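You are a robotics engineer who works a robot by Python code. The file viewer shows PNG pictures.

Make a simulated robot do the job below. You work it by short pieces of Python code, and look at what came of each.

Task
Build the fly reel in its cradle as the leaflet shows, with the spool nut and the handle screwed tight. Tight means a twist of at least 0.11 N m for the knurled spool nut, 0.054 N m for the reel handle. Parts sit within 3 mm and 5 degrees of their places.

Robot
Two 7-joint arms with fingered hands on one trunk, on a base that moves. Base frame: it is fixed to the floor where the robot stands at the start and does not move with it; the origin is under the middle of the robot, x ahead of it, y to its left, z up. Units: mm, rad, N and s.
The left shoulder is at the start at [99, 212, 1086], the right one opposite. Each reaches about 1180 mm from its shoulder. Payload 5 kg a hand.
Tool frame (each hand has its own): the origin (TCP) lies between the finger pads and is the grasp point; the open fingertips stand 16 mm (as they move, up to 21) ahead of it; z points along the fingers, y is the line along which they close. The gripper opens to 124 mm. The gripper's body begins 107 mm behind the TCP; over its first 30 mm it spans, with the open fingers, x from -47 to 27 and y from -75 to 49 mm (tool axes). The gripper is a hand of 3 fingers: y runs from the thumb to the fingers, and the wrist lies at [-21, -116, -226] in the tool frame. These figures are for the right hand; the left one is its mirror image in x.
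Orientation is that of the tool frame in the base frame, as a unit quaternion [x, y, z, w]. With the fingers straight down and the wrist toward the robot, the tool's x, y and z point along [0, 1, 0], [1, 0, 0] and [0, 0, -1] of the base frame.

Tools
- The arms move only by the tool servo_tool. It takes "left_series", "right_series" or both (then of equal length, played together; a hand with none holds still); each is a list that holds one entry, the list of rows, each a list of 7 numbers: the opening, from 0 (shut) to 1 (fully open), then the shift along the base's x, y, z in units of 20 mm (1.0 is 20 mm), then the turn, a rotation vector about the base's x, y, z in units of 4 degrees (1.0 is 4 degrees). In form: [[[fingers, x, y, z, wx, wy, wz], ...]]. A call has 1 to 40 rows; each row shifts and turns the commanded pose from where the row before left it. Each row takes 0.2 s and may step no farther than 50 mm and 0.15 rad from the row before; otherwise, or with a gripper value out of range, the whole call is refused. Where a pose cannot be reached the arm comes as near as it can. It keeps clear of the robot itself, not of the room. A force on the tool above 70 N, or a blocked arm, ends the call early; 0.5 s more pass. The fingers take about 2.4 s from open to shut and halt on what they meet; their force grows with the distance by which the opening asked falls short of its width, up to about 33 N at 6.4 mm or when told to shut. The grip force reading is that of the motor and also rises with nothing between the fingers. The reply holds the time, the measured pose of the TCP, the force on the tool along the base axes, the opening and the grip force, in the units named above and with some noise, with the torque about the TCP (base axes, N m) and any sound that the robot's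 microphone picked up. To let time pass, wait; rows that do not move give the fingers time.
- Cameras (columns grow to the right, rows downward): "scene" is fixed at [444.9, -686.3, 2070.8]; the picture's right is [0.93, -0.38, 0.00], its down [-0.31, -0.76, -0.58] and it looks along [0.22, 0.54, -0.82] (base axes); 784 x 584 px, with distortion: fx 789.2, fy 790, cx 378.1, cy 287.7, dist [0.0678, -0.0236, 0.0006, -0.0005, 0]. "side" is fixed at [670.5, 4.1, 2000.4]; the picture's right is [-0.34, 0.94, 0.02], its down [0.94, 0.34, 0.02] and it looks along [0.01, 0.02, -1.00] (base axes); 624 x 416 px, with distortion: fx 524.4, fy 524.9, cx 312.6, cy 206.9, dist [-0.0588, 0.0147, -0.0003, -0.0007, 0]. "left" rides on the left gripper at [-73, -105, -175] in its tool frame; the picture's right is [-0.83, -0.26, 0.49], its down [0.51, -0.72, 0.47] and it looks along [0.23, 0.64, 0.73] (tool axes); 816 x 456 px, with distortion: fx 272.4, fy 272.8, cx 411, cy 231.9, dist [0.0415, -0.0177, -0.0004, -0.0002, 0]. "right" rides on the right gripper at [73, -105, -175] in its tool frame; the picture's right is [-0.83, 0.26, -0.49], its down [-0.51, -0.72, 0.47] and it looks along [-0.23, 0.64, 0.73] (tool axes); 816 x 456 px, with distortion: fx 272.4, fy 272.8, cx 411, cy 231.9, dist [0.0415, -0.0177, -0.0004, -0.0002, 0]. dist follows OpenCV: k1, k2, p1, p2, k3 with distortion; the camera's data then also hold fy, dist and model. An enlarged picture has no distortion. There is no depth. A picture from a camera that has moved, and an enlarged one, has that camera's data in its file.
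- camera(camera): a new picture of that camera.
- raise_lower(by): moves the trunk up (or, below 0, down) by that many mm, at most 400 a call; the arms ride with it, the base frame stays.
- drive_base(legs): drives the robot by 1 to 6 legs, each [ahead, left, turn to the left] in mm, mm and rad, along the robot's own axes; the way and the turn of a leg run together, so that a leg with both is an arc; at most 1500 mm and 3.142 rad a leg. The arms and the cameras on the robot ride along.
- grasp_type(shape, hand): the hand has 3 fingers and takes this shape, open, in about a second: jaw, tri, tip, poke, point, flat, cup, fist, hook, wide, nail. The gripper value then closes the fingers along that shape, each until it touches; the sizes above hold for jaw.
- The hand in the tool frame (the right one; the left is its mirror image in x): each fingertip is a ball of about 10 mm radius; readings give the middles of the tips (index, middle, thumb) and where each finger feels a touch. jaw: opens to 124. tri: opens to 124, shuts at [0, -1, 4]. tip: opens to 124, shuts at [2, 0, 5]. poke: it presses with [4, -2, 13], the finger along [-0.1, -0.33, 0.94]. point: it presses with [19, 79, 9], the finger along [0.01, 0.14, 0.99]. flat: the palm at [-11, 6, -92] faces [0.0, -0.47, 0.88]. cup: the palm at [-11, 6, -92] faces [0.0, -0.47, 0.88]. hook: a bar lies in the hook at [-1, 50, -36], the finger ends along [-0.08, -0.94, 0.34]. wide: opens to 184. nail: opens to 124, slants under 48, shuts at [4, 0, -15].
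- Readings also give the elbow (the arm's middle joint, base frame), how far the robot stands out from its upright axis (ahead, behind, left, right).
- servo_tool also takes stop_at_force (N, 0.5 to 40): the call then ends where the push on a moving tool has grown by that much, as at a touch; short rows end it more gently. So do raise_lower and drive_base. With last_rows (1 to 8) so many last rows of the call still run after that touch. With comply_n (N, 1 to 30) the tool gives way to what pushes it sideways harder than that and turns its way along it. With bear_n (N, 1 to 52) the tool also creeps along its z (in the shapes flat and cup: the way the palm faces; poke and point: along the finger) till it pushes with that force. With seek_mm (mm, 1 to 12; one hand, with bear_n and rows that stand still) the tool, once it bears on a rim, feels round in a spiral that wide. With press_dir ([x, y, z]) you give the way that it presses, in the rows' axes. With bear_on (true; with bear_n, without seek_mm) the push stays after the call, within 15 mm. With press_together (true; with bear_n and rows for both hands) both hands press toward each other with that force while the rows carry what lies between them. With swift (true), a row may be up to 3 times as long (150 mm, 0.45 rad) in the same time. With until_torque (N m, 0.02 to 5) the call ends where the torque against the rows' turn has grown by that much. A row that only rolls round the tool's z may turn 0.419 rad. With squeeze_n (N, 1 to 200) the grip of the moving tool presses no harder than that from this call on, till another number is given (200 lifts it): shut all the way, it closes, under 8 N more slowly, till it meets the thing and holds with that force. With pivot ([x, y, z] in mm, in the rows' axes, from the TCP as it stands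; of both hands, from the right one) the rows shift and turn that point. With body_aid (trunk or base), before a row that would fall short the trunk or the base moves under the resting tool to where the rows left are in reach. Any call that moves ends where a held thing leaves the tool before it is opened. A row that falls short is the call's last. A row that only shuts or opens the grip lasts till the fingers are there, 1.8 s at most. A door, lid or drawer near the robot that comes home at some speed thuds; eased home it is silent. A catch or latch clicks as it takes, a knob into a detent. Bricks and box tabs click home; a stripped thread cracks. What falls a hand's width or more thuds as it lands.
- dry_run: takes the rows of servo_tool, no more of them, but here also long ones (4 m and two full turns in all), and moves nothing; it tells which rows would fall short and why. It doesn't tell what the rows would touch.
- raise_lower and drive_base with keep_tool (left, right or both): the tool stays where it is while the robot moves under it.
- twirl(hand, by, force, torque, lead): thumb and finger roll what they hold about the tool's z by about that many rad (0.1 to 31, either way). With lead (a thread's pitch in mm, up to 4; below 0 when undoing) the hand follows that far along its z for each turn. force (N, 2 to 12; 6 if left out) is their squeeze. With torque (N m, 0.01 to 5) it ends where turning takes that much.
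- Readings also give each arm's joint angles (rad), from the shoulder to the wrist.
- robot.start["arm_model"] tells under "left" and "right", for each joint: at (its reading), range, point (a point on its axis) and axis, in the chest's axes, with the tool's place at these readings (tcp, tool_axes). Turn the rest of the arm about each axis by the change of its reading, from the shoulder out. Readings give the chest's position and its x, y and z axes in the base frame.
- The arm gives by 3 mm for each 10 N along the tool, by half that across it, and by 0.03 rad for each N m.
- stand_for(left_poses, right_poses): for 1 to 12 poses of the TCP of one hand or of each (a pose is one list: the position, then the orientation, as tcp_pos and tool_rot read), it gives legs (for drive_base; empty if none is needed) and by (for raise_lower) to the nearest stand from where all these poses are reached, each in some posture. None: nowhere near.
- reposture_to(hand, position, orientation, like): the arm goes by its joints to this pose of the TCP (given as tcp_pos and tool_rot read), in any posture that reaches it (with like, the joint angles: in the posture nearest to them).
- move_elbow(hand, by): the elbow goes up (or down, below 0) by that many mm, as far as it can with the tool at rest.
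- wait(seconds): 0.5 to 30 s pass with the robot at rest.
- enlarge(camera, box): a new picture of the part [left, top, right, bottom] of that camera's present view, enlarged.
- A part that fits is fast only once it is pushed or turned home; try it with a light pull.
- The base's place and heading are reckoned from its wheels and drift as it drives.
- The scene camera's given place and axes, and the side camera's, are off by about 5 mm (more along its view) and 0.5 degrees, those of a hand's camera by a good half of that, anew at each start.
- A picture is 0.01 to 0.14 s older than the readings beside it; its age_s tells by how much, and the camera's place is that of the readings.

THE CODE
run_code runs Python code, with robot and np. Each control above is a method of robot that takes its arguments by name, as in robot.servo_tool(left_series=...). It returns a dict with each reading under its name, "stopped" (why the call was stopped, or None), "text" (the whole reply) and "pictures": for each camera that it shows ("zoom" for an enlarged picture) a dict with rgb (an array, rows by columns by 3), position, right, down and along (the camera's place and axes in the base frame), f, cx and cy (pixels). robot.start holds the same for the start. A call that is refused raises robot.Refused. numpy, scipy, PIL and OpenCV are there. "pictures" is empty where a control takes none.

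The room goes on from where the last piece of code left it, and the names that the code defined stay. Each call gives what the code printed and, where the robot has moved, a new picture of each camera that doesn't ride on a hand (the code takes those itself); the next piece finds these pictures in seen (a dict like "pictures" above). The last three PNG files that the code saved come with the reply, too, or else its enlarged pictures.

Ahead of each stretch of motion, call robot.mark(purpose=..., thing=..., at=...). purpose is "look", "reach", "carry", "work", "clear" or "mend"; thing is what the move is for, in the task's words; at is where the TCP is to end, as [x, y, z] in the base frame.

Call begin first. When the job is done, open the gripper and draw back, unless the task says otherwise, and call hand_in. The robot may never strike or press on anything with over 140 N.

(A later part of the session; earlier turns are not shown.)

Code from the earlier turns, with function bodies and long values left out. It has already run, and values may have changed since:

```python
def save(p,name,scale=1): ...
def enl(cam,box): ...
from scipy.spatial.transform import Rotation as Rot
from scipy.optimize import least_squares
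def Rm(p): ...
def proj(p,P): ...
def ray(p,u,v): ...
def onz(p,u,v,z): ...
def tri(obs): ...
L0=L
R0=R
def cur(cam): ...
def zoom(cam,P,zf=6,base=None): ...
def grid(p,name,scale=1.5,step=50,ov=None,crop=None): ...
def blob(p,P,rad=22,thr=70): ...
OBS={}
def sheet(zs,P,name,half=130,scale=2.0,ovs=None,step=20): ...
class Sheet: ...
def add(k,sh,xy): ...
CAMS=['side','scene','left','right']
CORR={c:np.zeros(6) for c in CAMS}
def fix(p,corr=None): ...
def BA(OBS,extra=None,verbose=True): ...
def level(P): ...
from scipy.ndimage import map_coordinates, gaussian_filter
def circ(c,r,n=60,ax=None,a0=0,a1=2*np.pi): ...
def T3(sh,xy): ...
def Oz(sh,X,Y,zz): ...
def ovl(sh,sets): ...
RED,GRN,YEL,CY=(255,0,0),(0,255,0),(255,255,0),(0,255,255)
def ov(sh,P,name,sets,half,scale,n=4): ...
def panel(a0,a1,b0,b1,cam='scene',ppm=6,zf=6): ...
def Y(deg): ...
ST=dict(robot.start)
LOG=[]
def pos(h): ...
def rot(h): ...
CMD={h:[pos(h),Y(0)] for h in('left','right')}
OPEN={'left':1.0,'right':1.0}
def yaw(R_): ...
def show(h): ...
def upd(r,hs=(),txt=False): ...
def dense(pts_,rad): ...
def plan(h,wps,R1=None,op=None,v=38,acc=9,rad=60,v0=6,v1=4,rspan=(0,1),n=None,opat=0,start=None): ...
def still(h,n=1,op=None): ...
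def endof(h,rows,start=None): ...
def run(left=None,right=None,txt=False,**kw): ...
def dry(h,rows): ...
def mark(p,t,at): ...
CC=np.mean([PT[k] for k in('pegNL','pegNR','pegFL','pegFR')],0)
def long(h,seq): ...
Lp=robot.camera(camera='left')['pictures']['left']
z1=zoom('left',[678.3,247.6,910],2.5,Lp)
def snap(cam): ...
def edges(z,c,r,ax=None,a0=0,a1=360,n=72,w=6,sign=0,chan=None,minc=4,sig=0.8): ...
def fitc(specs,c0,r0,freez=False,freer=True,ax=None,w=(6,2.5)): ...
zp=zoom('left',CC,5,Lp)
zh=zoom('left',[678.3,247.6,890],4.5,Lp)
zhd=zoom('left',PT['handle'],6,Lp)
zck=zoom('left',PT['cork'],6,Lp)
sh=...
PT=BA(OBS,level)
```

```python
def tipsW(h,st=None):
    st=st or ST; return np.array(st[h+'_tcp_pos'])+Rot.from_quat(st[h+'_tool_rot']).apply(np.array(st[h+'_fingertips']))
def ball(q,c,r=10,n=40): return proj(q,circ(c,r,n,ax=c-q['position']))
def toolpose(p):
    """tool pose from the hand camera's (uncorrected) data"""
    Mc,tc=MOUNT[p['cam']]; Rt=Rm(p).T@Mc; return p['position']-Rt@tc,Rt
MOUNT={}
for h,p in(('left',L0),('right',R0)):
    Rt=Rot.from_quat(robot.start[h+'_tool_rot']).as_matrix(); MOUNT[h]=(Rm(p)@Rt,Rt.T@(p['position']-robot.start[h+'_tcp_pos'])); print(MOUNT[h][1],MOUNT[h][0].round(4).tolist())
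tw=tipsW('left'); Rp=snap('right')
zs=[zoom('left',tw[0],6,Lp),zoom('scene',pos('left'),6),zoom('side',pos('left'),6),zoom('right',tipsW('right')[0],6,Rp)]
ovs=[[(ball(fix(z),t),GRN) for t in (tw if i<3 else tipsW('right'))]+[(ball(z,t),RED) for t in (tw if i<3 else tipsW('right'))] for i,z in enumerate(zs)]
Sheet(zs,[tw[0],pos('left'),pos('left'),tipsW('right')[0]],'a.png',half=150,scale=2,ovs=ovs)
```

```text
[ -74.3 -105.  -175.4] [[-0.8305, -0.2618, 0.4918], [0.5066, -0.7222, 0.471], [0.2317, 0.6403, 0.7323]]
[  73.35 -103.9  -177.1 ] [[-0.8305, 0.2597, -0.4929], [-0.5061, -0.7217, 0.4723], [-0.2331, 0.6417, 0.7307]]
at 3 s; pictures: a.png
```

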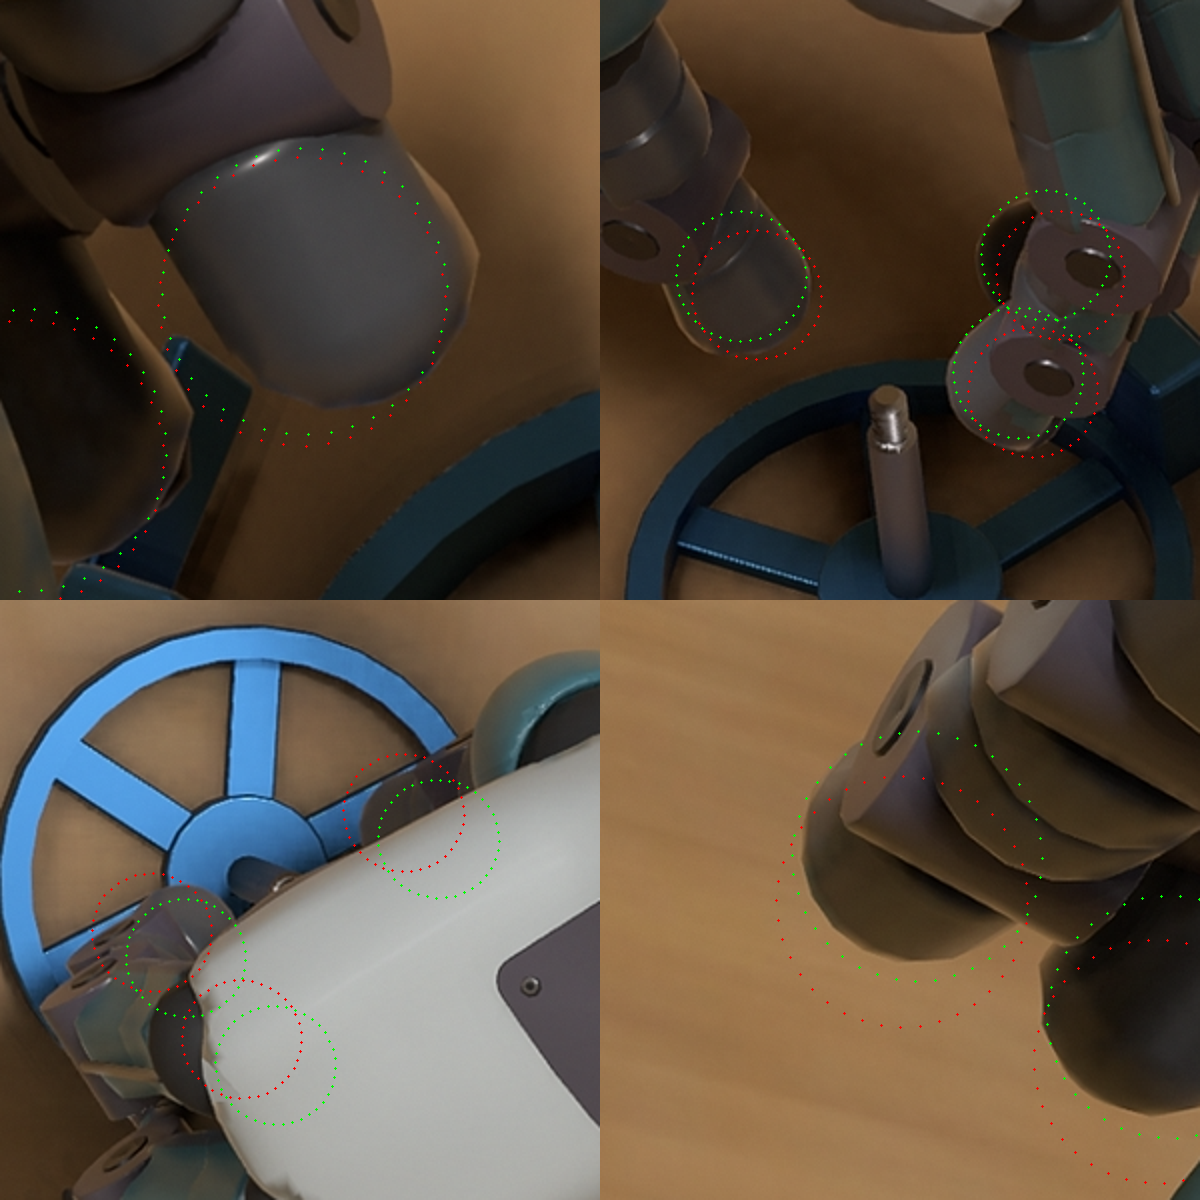

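```python
shT=Sheet(zs,[tw[0],pos('left'),pos('left'),tipsW('right')[0]],None,half=150,scale=2)
KP=[(shT(328,268),tw[0],0.6),(shT(925,838),tipsW('right')[0],0.6),(shT(742,286),tw[2],1.0),(shT(1013,383),tw[0],1.0),(shT(180,943),tw[0],1.0)]
def BA(OBS,extra=None,verbose=True,sg=0.2):
    keys=list(OBS); X0=np.concatenate([np.concatenate([CORR[c] for c in CAMS])]+[tri([(fix(z),u,v) for z,u,v in OBS[k]])[0] for k in keys])
    def e(z,u,v,P,co):
        q=fix(z,co); return (proj(q,P)-[u,v])*((P-q['position'])@q['along'])/q['f']
    def res(X):
        co={c:X[6*i:6*i+6] for i,c in enumerate(CAMS)}; out=[]
        for c in CAMS:
            s=(0.005,3.5) if c in('side','scene') else (0.003,2.0)
            out+= list(co[c][:3]/s[0])+list(co[c][3:]/s[1])
        for j,k in enumerate(keys):
            for z,u,v in OBS[k]: out+=list(e(z,u,v,X[24+3*j:27+3*j],co)/sg)
        for (z,u,v),P,s in KP: out+=list(e(z,u,v,P,co)/s)
        if extra: out+=list(extra({k:X[24+3*j:27+3*j] for j,k in enumerate(keys)}))
        return np.array(out)
    s=least_squares(res,X0,loss='soft_l1',f_scale=2,x_scale='jac')
    for i,c in enumerate(CAMS): CORR[c]=s.x[6*i:6*i+6]
    P={k:s.x[24+3*j:27+3*j] for j,k in enumerate(keys)}
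    if verbose:
        for c in CAMS: print(c,np.degrees(CORR[c][:3]),CORR[c][3:])
        for k in keys: print(k,P[k],tri([(fix(z),u,v) for z,u,v in OBS[k]])[1])
        print([e(z,u,v,P_,CORR) for (z,u,v),P_,s in KP])
    return P
PT=BA(OBS,level,sg=0.3)
```

```text
side [-0.23  0.23  0.06] [-0.83  0.67 -0.15]
scene [ 0.18 -0.09 -0.29] [-1.16 -2.25  4.65]
left [-0.   -0.04  0.15] [-1.05  1.07 -0.77]
right [ 0.06 -0.06  0.02] [-2.23  3.63 -1.95]
pegNL [752.37  83.36 897.23] [0.21 0.11 0.06 0.08 0.12]
pegNR [777.31  14.98 897.2 ] [0.06 0.11 0.1  0.06 0.12]
pegFL [820.66 108.23 897.27] [0.15 0.08 0.1  0.14 0.03]
pegFR [845.59  39.85 897.29] [0.08 0.12 0.12 0.01 0.14]
pinL [843.65  90.18 898.06] [0.13 0.14 0.13 0.12 0.05]
pinR [851.63  68.3  898.06] [0.1  0.13 0.12 0.12 0.06]
spindle [675.76 247.43 925.76] [0.19 0.16 0.24 0.17]
hub [675.55 247.25 879.2 ] [0.03 0.13 0.14 0.04]
spool [852.28 291.72 903.82] [0.13 0.05 0.25 0.25]
stud [860.68 259.04 901.76] [0.26 0.16 0.31 0.4 ]
pin [843.75 324.45 900.14] [0.24 0.23 0.27]
cork [ 815.1  -166.35  886.18] [0.17 0.06 0.14 0.18]
post2 [ 827.61 -192.02  898.5 ] [0.11 0.03 0.09]
screw [ 831.61 -150.55  881.51] [0.1  0.22 0.19 0.14]
clutch [ 830.05 -218.91  893.37] [0.08 0.01 0.03 0.07]
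brass [ 853.14 -262.14  898.65] [0.09 0.08 0.29 0.38]
cw [ 964.42 -249.56  882.11] [0.11 0.05 0.2  0.21]
handle [719.48 -40.48 898.47] [0.26 0.11 0.07 0.31]
nut [777.94 537.59 886.08] [0.18 0.18]
[array([-0.99,  1.19]), array([0.03, 1.32]), array([-0.1 , -0.57]), array([ 0.93, -0.65]), array([0.34, 2.09])]
at 3 s; pictures: none, as the robot has not moved
```

```python
mark('reach','reel frame',[673.8,249,911])
run(left=plan('left',[[674.3,248.6,935],[674.3,248.6,911]],v=12,acc=4,v0=5,v1=3,rad=8))
run(left=still('left',2,0.0),squeeze_n=12)
print(LOG[-1])
Lp=snap('left'); Rp=snap('right')
P=pos('left')
zs=[zoom('left',P,3.5,Lp),zoom('scene',P,6),zoom('side',P-[0,0,30],6)]
ovs=[[(proj(fix(z),circ(PT['hub'],14.6)),RED),(proj(fix(z),circ(PT['hub']+[0,0,1],45.7)),RED),(proj(fix(z),PT['spindle']),GRN)] for z in zs]
sh=Sheet(zs,P-[0,0,20],'a.png',half=200,scale=1.5,ovs=ovs)
```

```text
t 5.1 stopped: None {"left joints allow a turn about the tool's z of": [3.491, -2.443]}
left pos [672.6 247.6 911. ] cmd-meas [1.7 1.  0. ] yaw -30.15 zax [-0.002, 0.0035, -1.0] F [0.4, -0.2, -0.6] M [0.03, 0.01, -0.06] gap 26.4 gf 0.0
   tips [[-11.6, 23.2, 4.8], [12.4, 22.5, 4.6], [-0.1, -23.7, 2.8]] q [1.522, 1.066, -0.627, 2.155, 1.241, -1.408, 0.358] elbow [312.7, 621.3, 953.4]
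t 6.8 stopped: None {'left_mean force': [0.01, 0.29, 0.09], 'left_touch': [[-5.1, 2.8, 4.4], [3.8, 4.1, 3.0], [-1.4, -0.3, 3.0]], 'right_mean force': [-0.13, -0.06, -0.12], "left joints allow a turn about the tool's z of": [3.491, -2.443]}
left pos [672.6 247.6 910.8] cmd-meas [1.7 1.  0.2] yaw -30.15 zax [-0.002, 0.0035, -1.0] F [-0.4, 0.2, -0.6] M [-0.01, -0.01, -0.02] gap 0.0 gf 8.1
   tips [[-12.6, 3.9, 4.9], [12.4, 4.7, 3.8], [-0.6, -9.0, 2.3]] q [1.522, 1.066, -0.627, 2.155, 1.241, -1.407, 0.358] elbow [311.7, 620.2, 952.8]
clock: 6.8
left_tcp_pos: [672.6, 247.6, 910.8]
left_tool_rot: [0.867, 0.499, 0.0, -0.002]
left_ft_force: [-0.4, 0.2, -0.6]
left_mean force: [0.01, 0.29, 0.09]
left_moment: [-0.01, -0.01, -0.02]
left_finger_gap: 0.0
left_finger_force: 8.1
left_shape: tri
left_fingertips: [[-12.6, 3.9, 4.9], [12.4, 4.7, 3.8], [-0.6, -9.0, 2.3]]
left_touch: [[-5.1, 2.8, 4.4], [3.8, 4.1, 3.0], [-1.4, -0.3, 3.0]]
left_joint angles: [1.522, 1.066, -0.627, 2.155, 1.241, -1.407, 0.358]
left_elbow: [311.7, 620.2, 952.8]
right_tcp_pos: [684.8, -271.5, 1108.0]
right_tool_rot: [0.707, 0.708, 0.0, 0.0]
right_ft_force: [-0.4, 0.2, 0.1]
right_mean force: [-0.13, -0.06, -0.12]
right_moment: [0.02, 0.02, 0.0]
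right_finger_gap: 123.7
right_finger_force: 0.1
right_shape: jaw
right_fingertips: [[9.1, 71.1, 3.7], [-16.7, 72.1, 4.8], [0.0, -71.7, 2.1]]
right_joint angles: [1.972, 0.934, -0.668, 2.056, -1.948, 1.897, -2.309]
right_elbow: [399.9, -583.4, 1044.8]
left joints allow a turn about the tool's z of: [3.491, -2.443]
trunk travel left (down, up): [-275.0, 288.0]
robot x, y, heading: [0.0, 0.6, -0.0]
stands out: [781.0, 297.0, 716.0, 679.0]
chest position: [83.2, -0.6, 1098.3]
chest axes: [[0.8076, 0.0, -0.5897], [0.0, 1.0, 0.0], [0.5897, 0.0, 0.8076]]
at 7 s; pictures: scene, side, a.png
```

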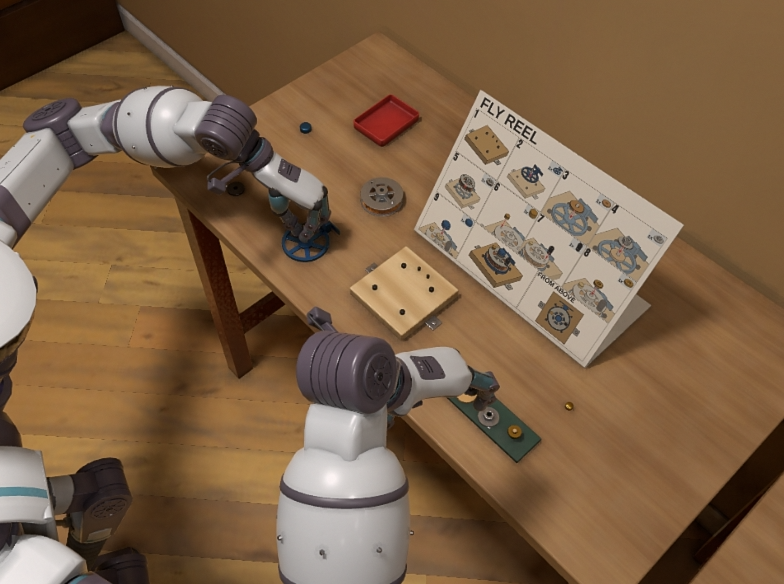

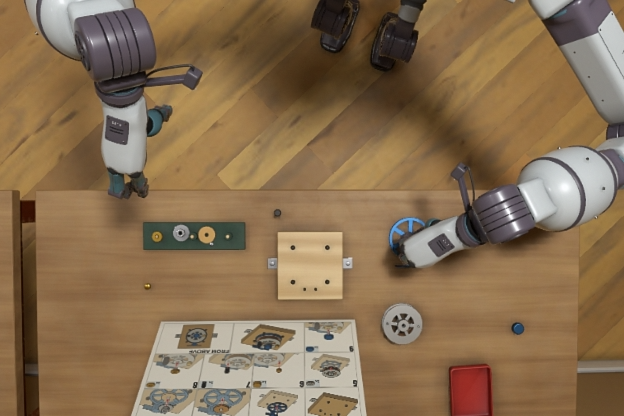

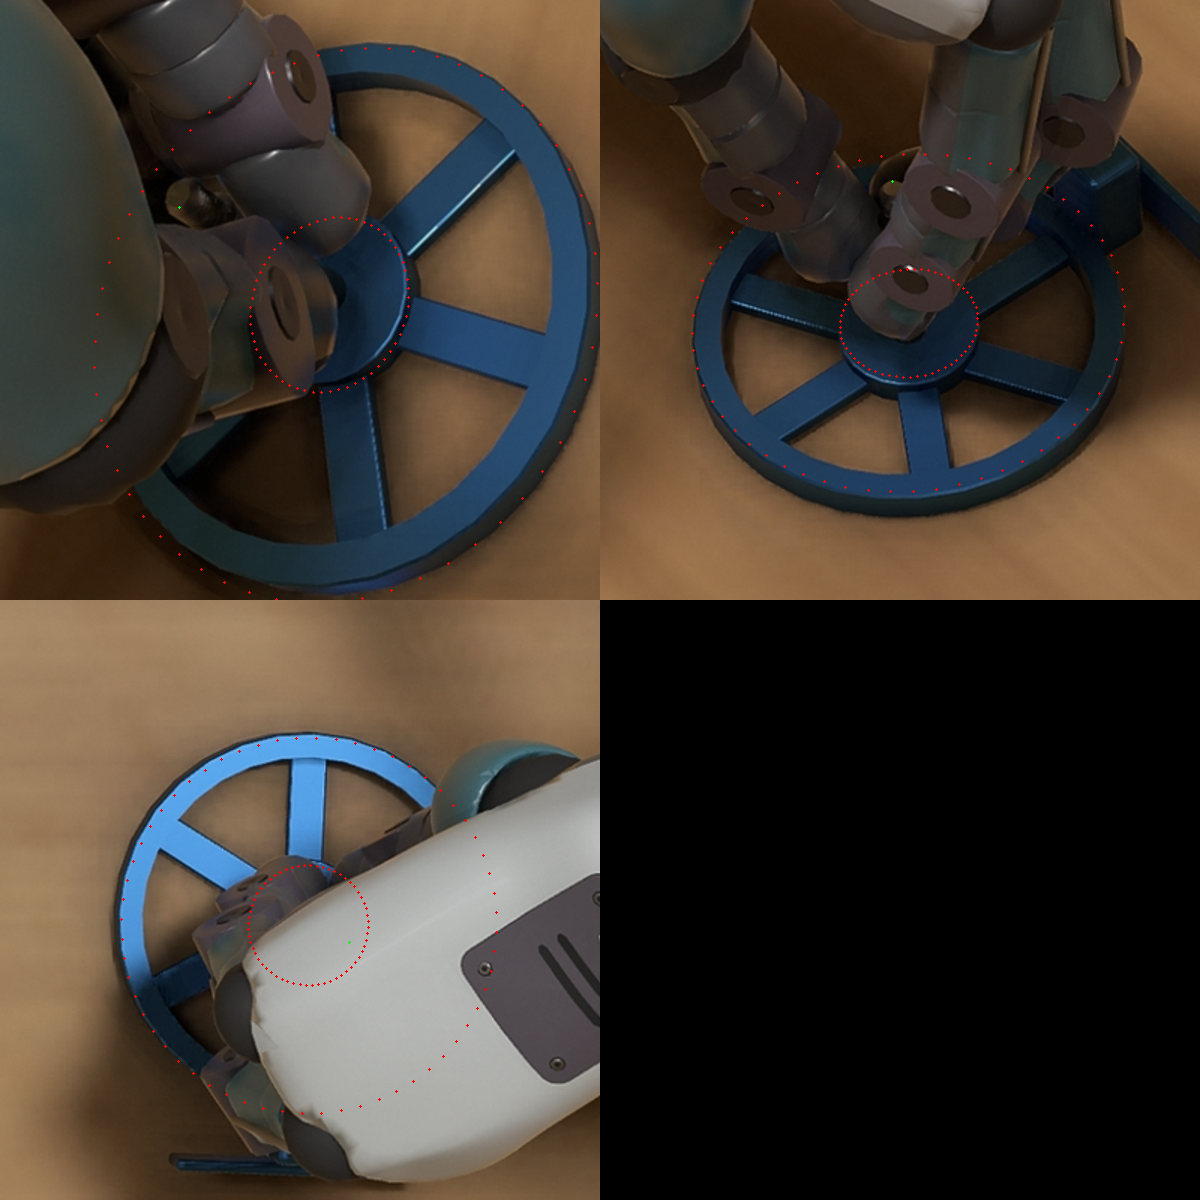

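```python
mark('carry','reel frame',[799,63,934])
run(left=plan('left',[CMD['left'][0]+[0,0,16]],v=6,acc=2,v0=3,v1=3))
Lp=snap('left'); P=pos('left')
zs=[zoom('left',P,3.0,Lp),zoom('scene',P,6),zoom('side',P-[0,0,30],6)]
hub=np.array([674.7,246.3,879.2+16])
ovs=[[(proj(fix(z),circ(hub,14.6)),RED),(proj(fix(z),circ(hub+[0,0,1],45.7)),RED),(proj(fix(z),hub+[0,0,46.6]),GRN)] for z in zs]
sh=Sheet(zs,P-[0,0,20],'a.png',half=200,scale=1.5,ovs=ovs)
```

```text
t 8.1 stopped: None {"left joints allow a turn about the tool's z of": [3.491, -2.443]}
left pos [673.9 249.1 927.5] cmd-meas [ 0.4 -0.5 -0.5] yaw -30.15 zax [-0.003, 0.0052, -1.0] F [-0.7, -0.1, 0.0] M [-0.03, 0.04, -0.03] gap 0.0 gf 11.2
   tips [[-11.4, 2.0, 3.8], [12.8, 2.9, 4.3], [-0.6, -4.6, 0.9]] q [1.55, 1.058, -0.618, 2.149, 1.262, -1.436, 0.358] elbow [318.0, 618.7, 959.0]
at 8 s; pictures: scene, side, a.png
```

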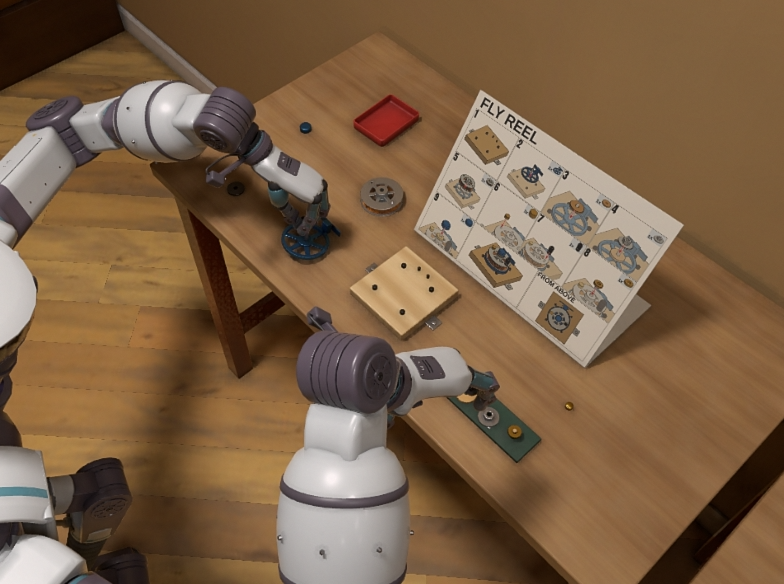

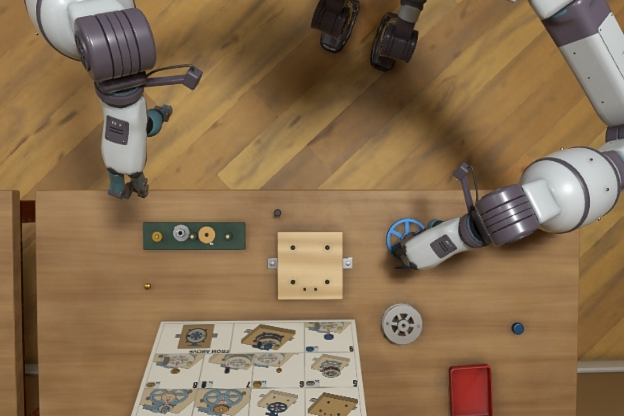

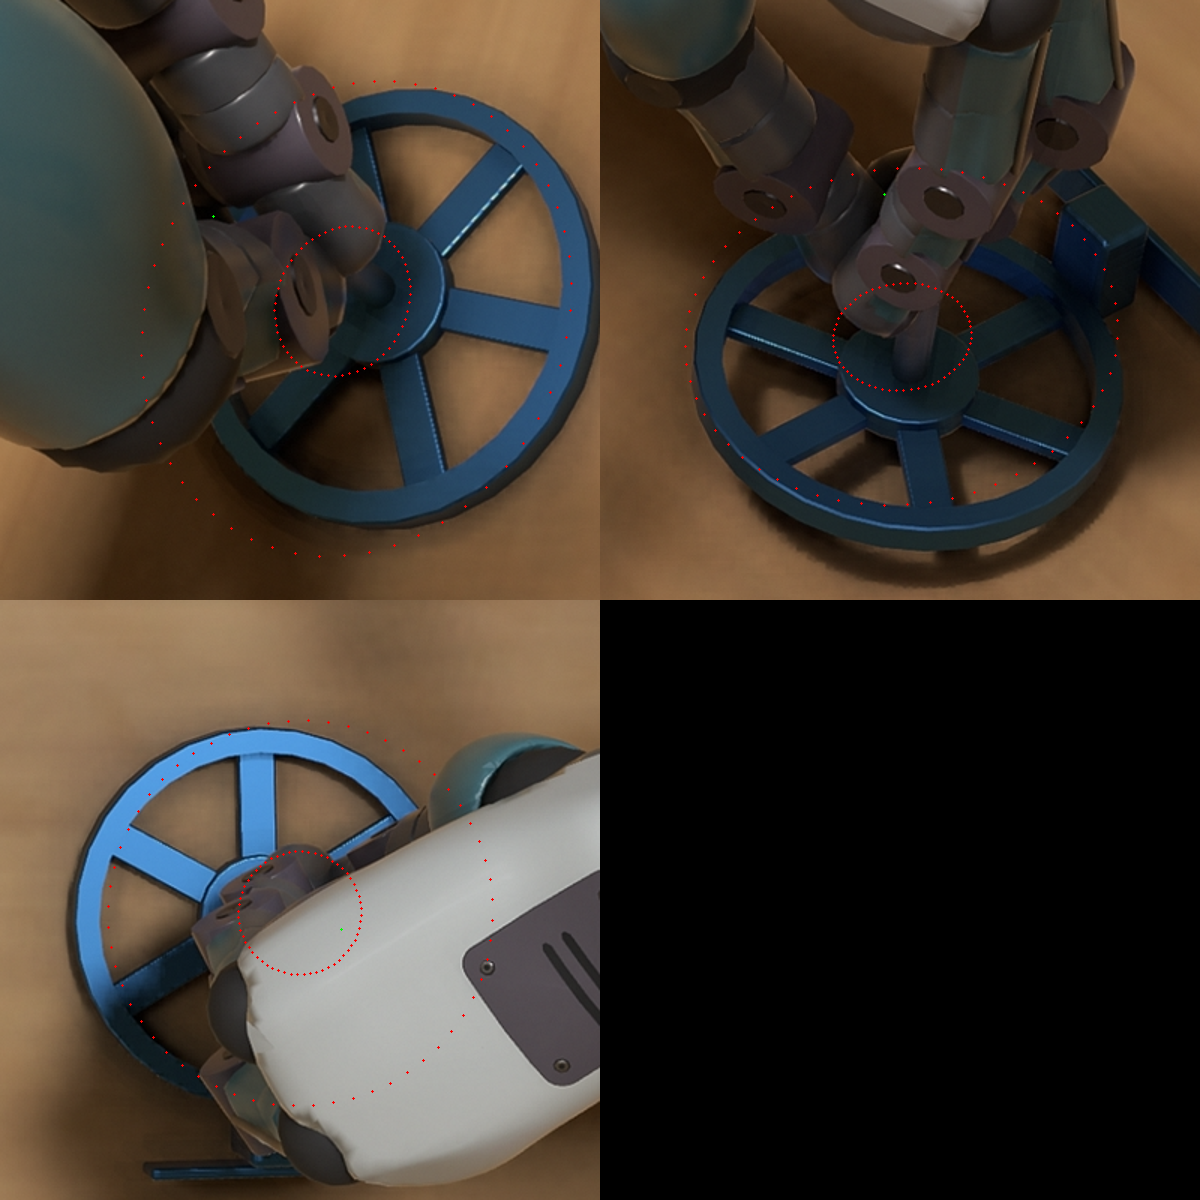

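```python
print([l for l in LOG[-1].split('\n') if 'touch' in l])
# spoke/ring corner points seen in left, scene and side views
a=T3(sh,[(502,143),(901,509),(112,855)]); b=T3(sh,[(524,167),(951,507),(128,825)]); 
c=T3(sh,[(562,310),(788,462),(240,754)]); d=T3(sh,[(560,352),(757,434),(274,754)])
e_=T3(sh,[(365,127),(1073,436),(116,987)]); f_=T3(sh,[(450,482),(728,331),(396,820)])
for x in(a,b,c,d,e_,f_): print(x)
def fitring(specs,c0,ax0,rings,w=(8,4,2)):
    """rings: (r,h,kw list per view); fit centre and tilt"""
    c=np.array(c0,float); ax=np.array(ax0,float); ax/=np.linalg.norm(ax)
    for ww in w:
        O=[];D=[];RR=[];HH=[];E=[]
        for z,r,h,kw in specs:
            q=fix(z); ee=edges(z,c+h*ax,r,ax,w=ww,**kw); E.append(ee)
            for e in ee: o,d=ray(q,*e); O.append(o);D.append(d);RR.append(r);HH.append(h)
        O,D,RR,HH=map(np.array,(O,D,RR,HH))
        def res(x):
            n_=np.array([x[3],x[4],1]); n_/=np.linalg.norm(n_); cc=x[:3]+HH[:,None]*n_
            tt=((cc-O)@n_)/(D@n_); return np.linalg.norm(O+D*tt[:,None]-cc,axis=1)-RR
        s=least_squares(res,[*c,ax[0]/ax[2],ax[1]/ax[2]],loss='cauchy',f_scale=0.2)
        c=s.x[:3]; ax=np.array([s.x[3],s.x[4],1]); ax/=np.linalg.norm(ax)
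    return c,ax,np.median(np.abs(s.fun)).round(3),len(s.fun),E
Pp=np.array([x[0] for x in(a,b,c,d,e_)]); u,s_,vt=np.linalg.svd(Pp-Pp.mean(0)); ax=vt[2]*np.sign(vt[2,2]); print(ax)
print(T3(sh,[(372,292),(908,370)]), ST['left_tcp_pos'])
hubc=T3(sh,[(372,292),(908,370)])[0]
print(rot('left').inv().apply(hubc+ax*(923-hubc[2])/ax[2]-pos('left')))
ovs=[[(proj(fix(z),circ(hubc,14.6,ax=ax)),RED),(proj(fix(z),circ(hubc+ax,45.7,ax=ax)),RED),(proj(fix(z),hubc+np.outer(np.linspace(0,46.6,10),ax)),GRN)] for z in zs]
sh=Sheet(zs,P-[0,0,20],'a.png',half=200,scale=1.5,ovs=ovs)
```

```text
[]
(array([668.35, 203.29, 890.42]), array([0.28, 8.88, 9.11]))
(array([668.32, 204.31, 884.31]), array([3.39, 3.6 , 1.87]))
(array([641.66, 223.37, 891.11]), array([2.78, 2.76, 3.56]))
(array([637.8 , 230.37, 893.44]), array([3.75, 3.33, 4.29]))
(array([703.5 , 214.69, 882.93]), array([1.02, 2.69, 3.17]))
(array([642.16, 261.69, 890.64]), array([4.01, 3.05, 3.85]))
[ 0.14 -0.04  0.99]
(array([673.77, 241.83, 889.22]), array([0.21, 0.21])) [673.9, 249.1, 927.5]
[-5.31  8.41  4.44]
at 8 s; pictures: a.png
```

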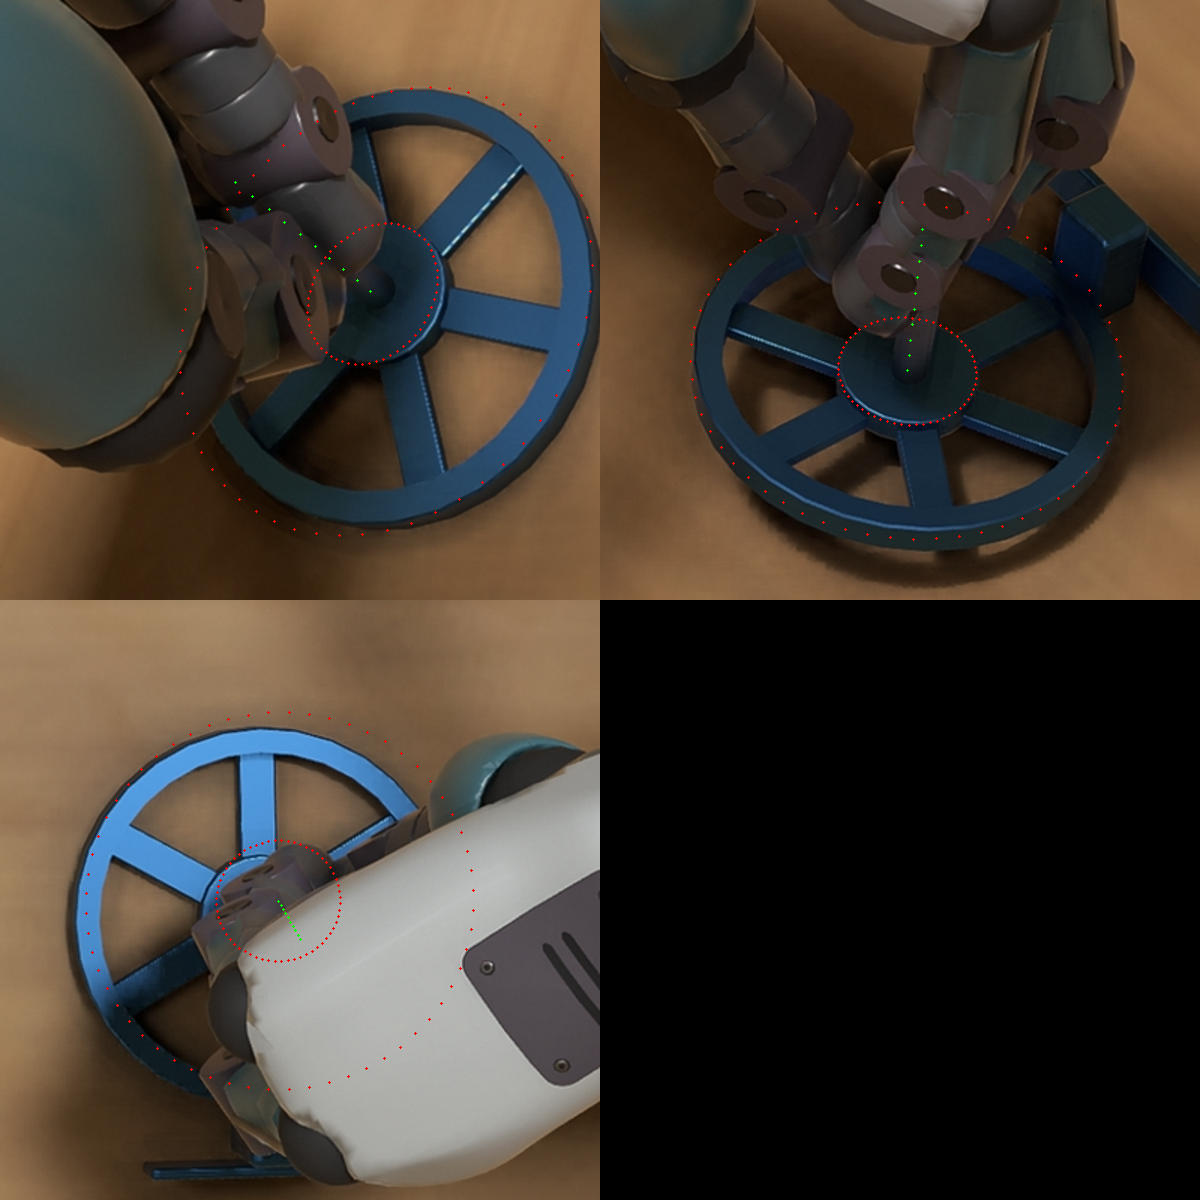

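```python
Lp=snap('left'); P=pos('left')
zs=[zoom('left',P,3.0,Lp),zoom('scene',P,6),zoom('side',P-[0,0,30],6)]
print([z['age_s'] for z in zs],zs[0]['position'])
sh=Sheet(zs,P-[0,0,20],'a.png',half=200,scale=1.5)
print(LOG[-1])
```

```text
[0.027, 0.102, 0.056] [ 546.1  234.5 1101.4]
clock: 8.1
left_tcp_pos: [673.9, 249.1, 927.5]
left_tool_rot: [0.867, 0.499, 0.0, -0.003]
left_ft_force: [-0.7, -0.1, 0.0]
left_moment: [-0.03, 0.04, -0.03]
left_finger_gap: 0.0
left_finger_force: 11.2
left_shape: tri
left_fingertips: [[-11.4, 2.0, 3.8], [12.8, 2.9, 4.3], [-0.6, -4.6, 0.9]]
left_joint angles: [1.55, 1.058, -0.618, 2.149, 1.262, -1.436, 0.358]
left_elbow: [318.0, 618.7, 959.0]
right_tcp_pos: [684.8, -271.5, 1108.1]
right_tool_rot: [0.707, 0.708, 0.0, 0.0]
right_ft_force: [-0.1, -0.3, -0.5]
right_moment: [0.0, 0.0, -0.02]
right_finger_gap: 123.7
right_finger_force: 0.1
right_shape: jaw
right_fingertips: [[9.1, 71.1, 3.7], [-16.7, 72.1, 4.8], [0.0, -71.7, 2.1]]
right_joint angles: [1.972, 0.934, -0.668, 2.056, -1.948, 1.897, -2.309]
right_elbow: [399.9, -583.4, 1044.8]
left joints allow a turn about the tool's z of: [3.491, -2.443]
trunk travel left (down, up): [-275.0, 288.0]
robot x, y, heading: [0.0, 0.6, -0.0]
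stands out: [781.0, 297.0, 714.0, 679.0]
chest position: [83.2, -0.5, 1098.3]
chest axes: [[0.8076, 0.0, -0.5897], [0.0, 1.0, -0.0001], [0.5897, 0.0001, 0.8076]]
at 8 s; pictures: a.png
```

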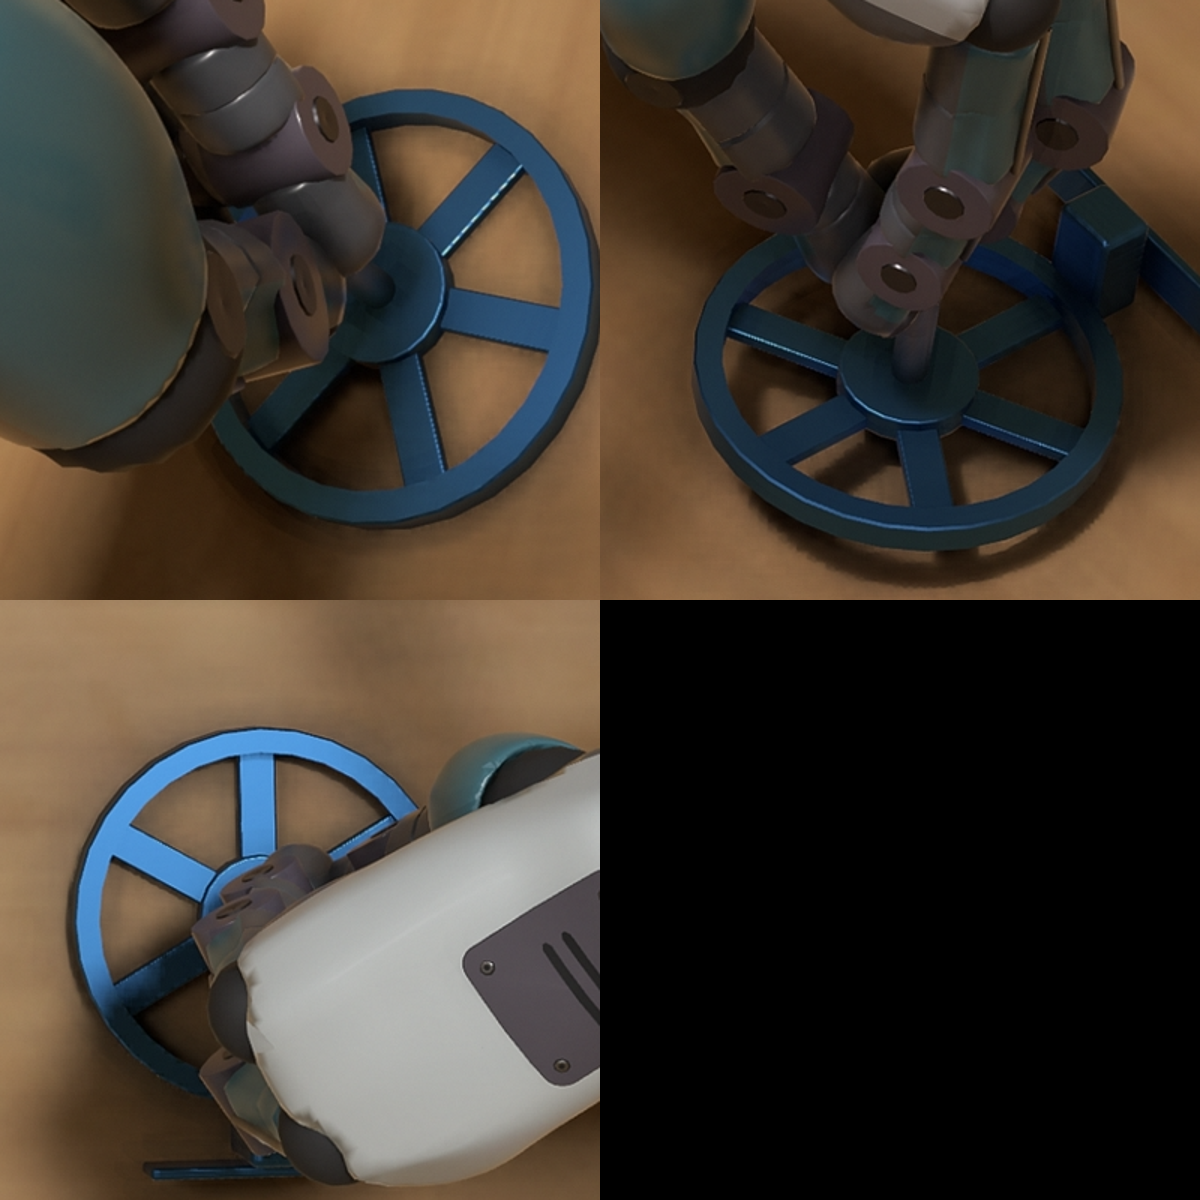

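```python
print(T3(sh,[(378,293),(909,373),(260,915)]))
rimL=[(430,89),(500,106),(548,152),(582,225),(589,290),(572,380),(530,450),(470,500),(400,521),(330,520),(260,490),(222,445)]
rimS=[(696,350),(705,305),(740,258),(720,430),(770,482),(850,518),(930,527),(1020,514),(1090,470),(1123,400)]
rimT=[(260,729),(180,748),(120,795),(85,860),(77,920),(95,1000),(150,1070),(330,738),(390,775)]
RY=[ray(fix(z),u,v) for z,u,v in [sh(*p) for p in rimL+rimS+rimT]]; O=np.array([o for o,d in RY]);D=np.array([d for o,d in RY])
def res(x):
    n_=np.array([x[3],x[4],1]); n_/=np.linalg.norm(n_); tt=((x[:3]-O)@n_)/(D@n_); return np.linalg.norm(O+D*tt[:,None]-x[:3],axis=1)-45.7
s=least_squares(res,[675,240,890,0.1,0]); print(s.x,s.fun)
ax=np.array([*s.x[3:],1]); ax/=np.linalg.norm(ax); hubc=s.x[:3]-ax
print('spindle in tool',[rot('left').inv().apply(hubc+ax*t-pos('left')) for t in(20,30,38,46.6)],'lowest',(circ(hubc-6*ax,45.7,ax=ax)[:,2]).min())
ovs=[[(proj(fix(z),circ(hubc,14.6,ax=ax)),RED),(proj(fix(z),circ(hubc+ax,45.7,ax=ax)),RED),(proj(fix(z),hubc+np.outer(np.linspace(0,46.6,10),ax)),GRN)] for z in zs]
sh=Sheet(zs,P-[0,0,20],'a.png',half=200,scale=1.5,ovs=ovs)
```

```text
(array([675.77, 241.21, 885.98]), array([1.32, 2.44, 3.14]))
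[676.14 241.59 889.21   0.11   0.02] [-2.55 -1.11 -0.82  0.35  1.34  2.6   2.66  1.79 -0.36 -1.84 -2.61 -3.34  1.37  2.61  3.17 -0.38 -0.91 -1.38 -1.53 -0.31 -0.33 -1.77 -1.76 -0.15  0.86  1.27
  1.38  1.95  2.71 -2.36 -3.48]
spindle in tool [array([-4.13,  7.38, 19.35]), array([-3.41,  8.16,  9.4 ]), array([-2.84,  8.78,  1.45]), array([-2.23,  9.44, -7.1 ])] lowest 877.3533850859192
at 8 s; pictures: a.png
```

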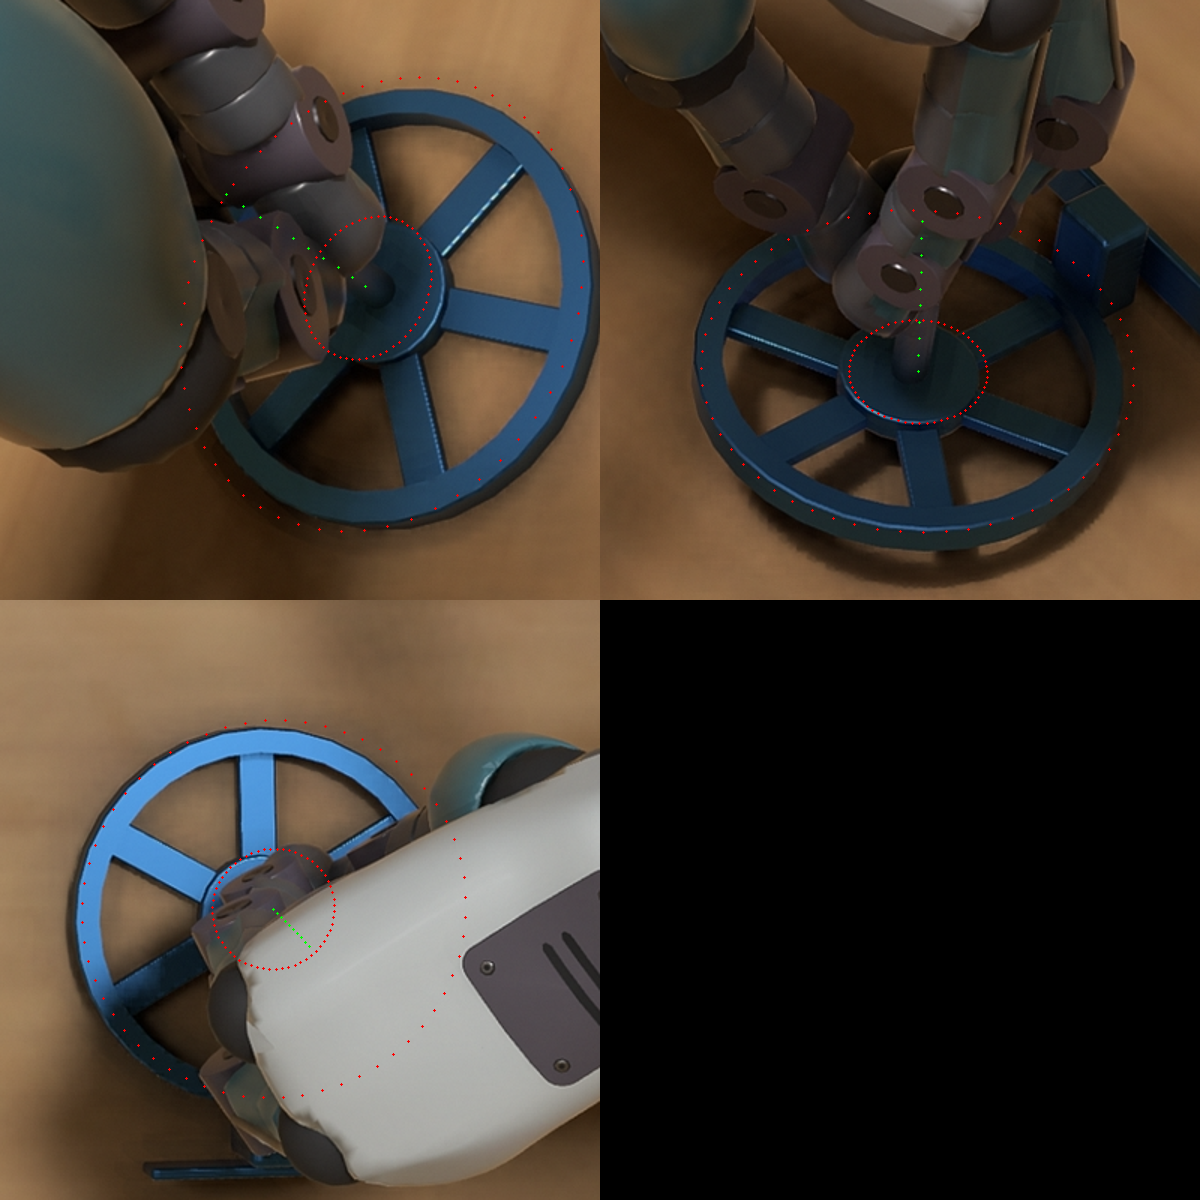

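```python
mark('mend','reel frame',pos('left'))
upd(robot.wait(seconds=0.5),['left'])
Lp=snap('left'); P=pos('left')
zs=[zoom('left',P,3.0,Lp),zoom('scene',P,6),zoom('side',P-[0,0,30],6)]
sh=Sheet(zs,P-[0,0,20],'a.png',half=200,scale=1.5)
```

```text
t 8.7 stopped: None {'left_mean force': [-0.07, -0.01, -0.28], 'right_mean force': [-0.11, -0.14, -0.18]}
left pos [673.8 249.  927.7] cmd-meas [ 0.5 -0.4 -0.7] yaw -30.15 zax [-0.002, 0.0035, -1.0] F [-0.7, 0.0, 0.9] M [0.01, 0.0, -0.04] gap 0.0 gf 12.2
   tips [[-11.4, 2.0, 3.8], [12.1, 3.2, 3.2], [-0.6, -4.6, 0.9]] q [1.552, 1.058, -0.618, 2.149, 1.262, -1.436, 0.358] elbow [318.0, 618.7, 959.0]
at 9 s; pictures: scene, side, a.png
```

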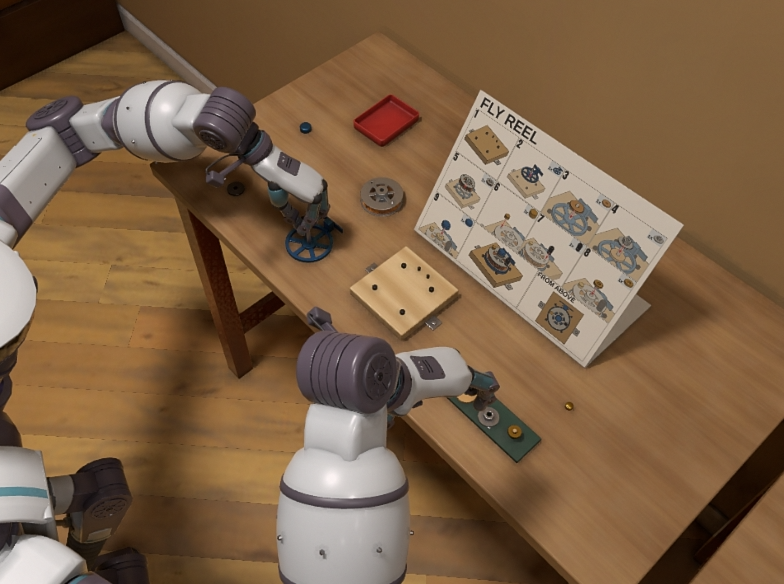

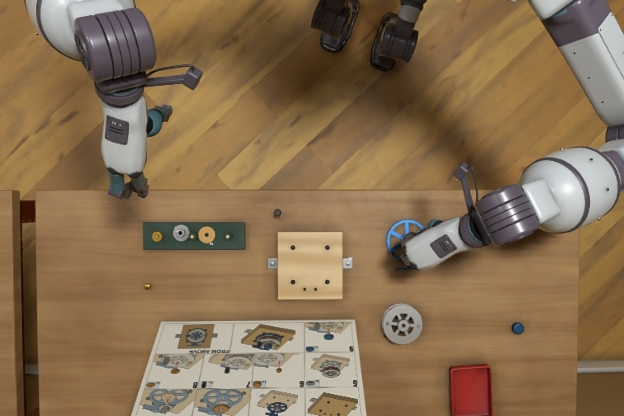

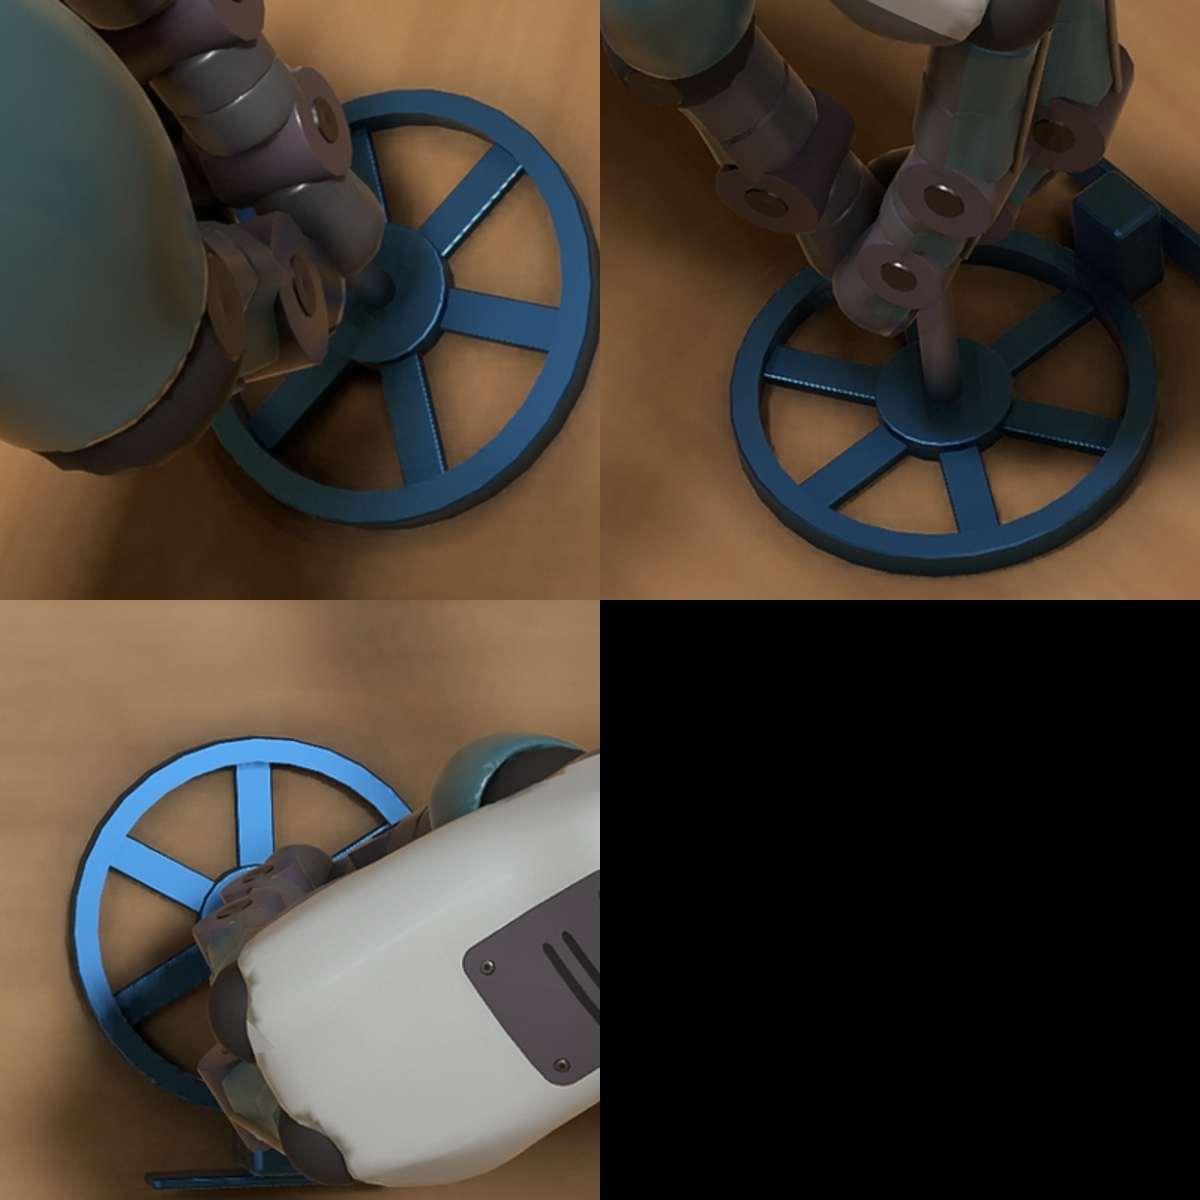

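```python
hubc,er=T3(sh,[(378,293),(941,391),(259,926)]); print(hubc,er)
print(rot('left').inv().apply(hubc+[0,0,46.6]-pos('left')))
mark('mend','reel frame',[hubc[0],hubc[1],911])
run(left=plan('left',[[676,246,951]],v=10,acc=4,v0=5,v1=5))
upd(robot.grasp_type(shape='tip',hand='left'),['left']); OPEN['left']=1.0
Lp=snap('left'); P=pos('left')
zs=[zoom('left',hubc+[0,0,10],3.5,Lp),zoom('scene',hubc+[0,0,20],6),zoom('side',hubc,6)]
ovs=[[(proj(fix(z),circ(hubc,14.6)),RED),(proj(fix(z),circ(hubc+[0,0,1],45.7)),RED),(proj(fix(z),hubc+[0,0,46.6]),GRN)] for z in zs]
sh=Sheet(zs,hubc+[0,0,10],'a.png',half=200,scale=1.5,ovs=ovs); save(Lp,'b.png',1.4)
```

```text
[680.29 241.97 877.73] [1.07 0.83 0.71]
[-2.83  9.15  3.33]
t 9.8 stopped: None {"left joints allow a turn about the tool's z of": [3.316, -2.618]}
left pos [674.9 246.  950.4] cmd-meas [1.1 0.  0.6] yaw -30.15 zax [-0.002, 0.0035, -1.0] F [-0.3, -0.2, 0.7] M [-0.03, 0.0, -0.03] gap 0.0 gf 12.2
   tips [[-11.4, 2.0, 3.8], [12.1, 3.2, 3.2], [-0.6, -4.6, 0.9]] q [1.595, 1.04, -0.611, 2.138, 1.283, -1.482, 0.365] elbow [327.9, 613.0, 964.1]
t 10.7 stopped: None {}
left pos [674.9 245.9 950.3] cmd-meas [1.1 0.1 0.7] yaw -29.84 zax [0.0007, 0.0027, -1.0] F [-0.2, 0.0, 0.2] M [-0.02, -0.01, 0.0] gap 115.9 gf 0.1
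   tips [[-1.5, 67.3, 5.1], [13.1, -5.9, -53.4], [0.0, -67.9, 3.2]] q [1.595, 1.04, -0.611, 2.138, 1.283, -1.482, 0.365] elbow [327.9, 613.0, 964.1]
at 11 s; pictures: scene, side, a.png, b.png
```

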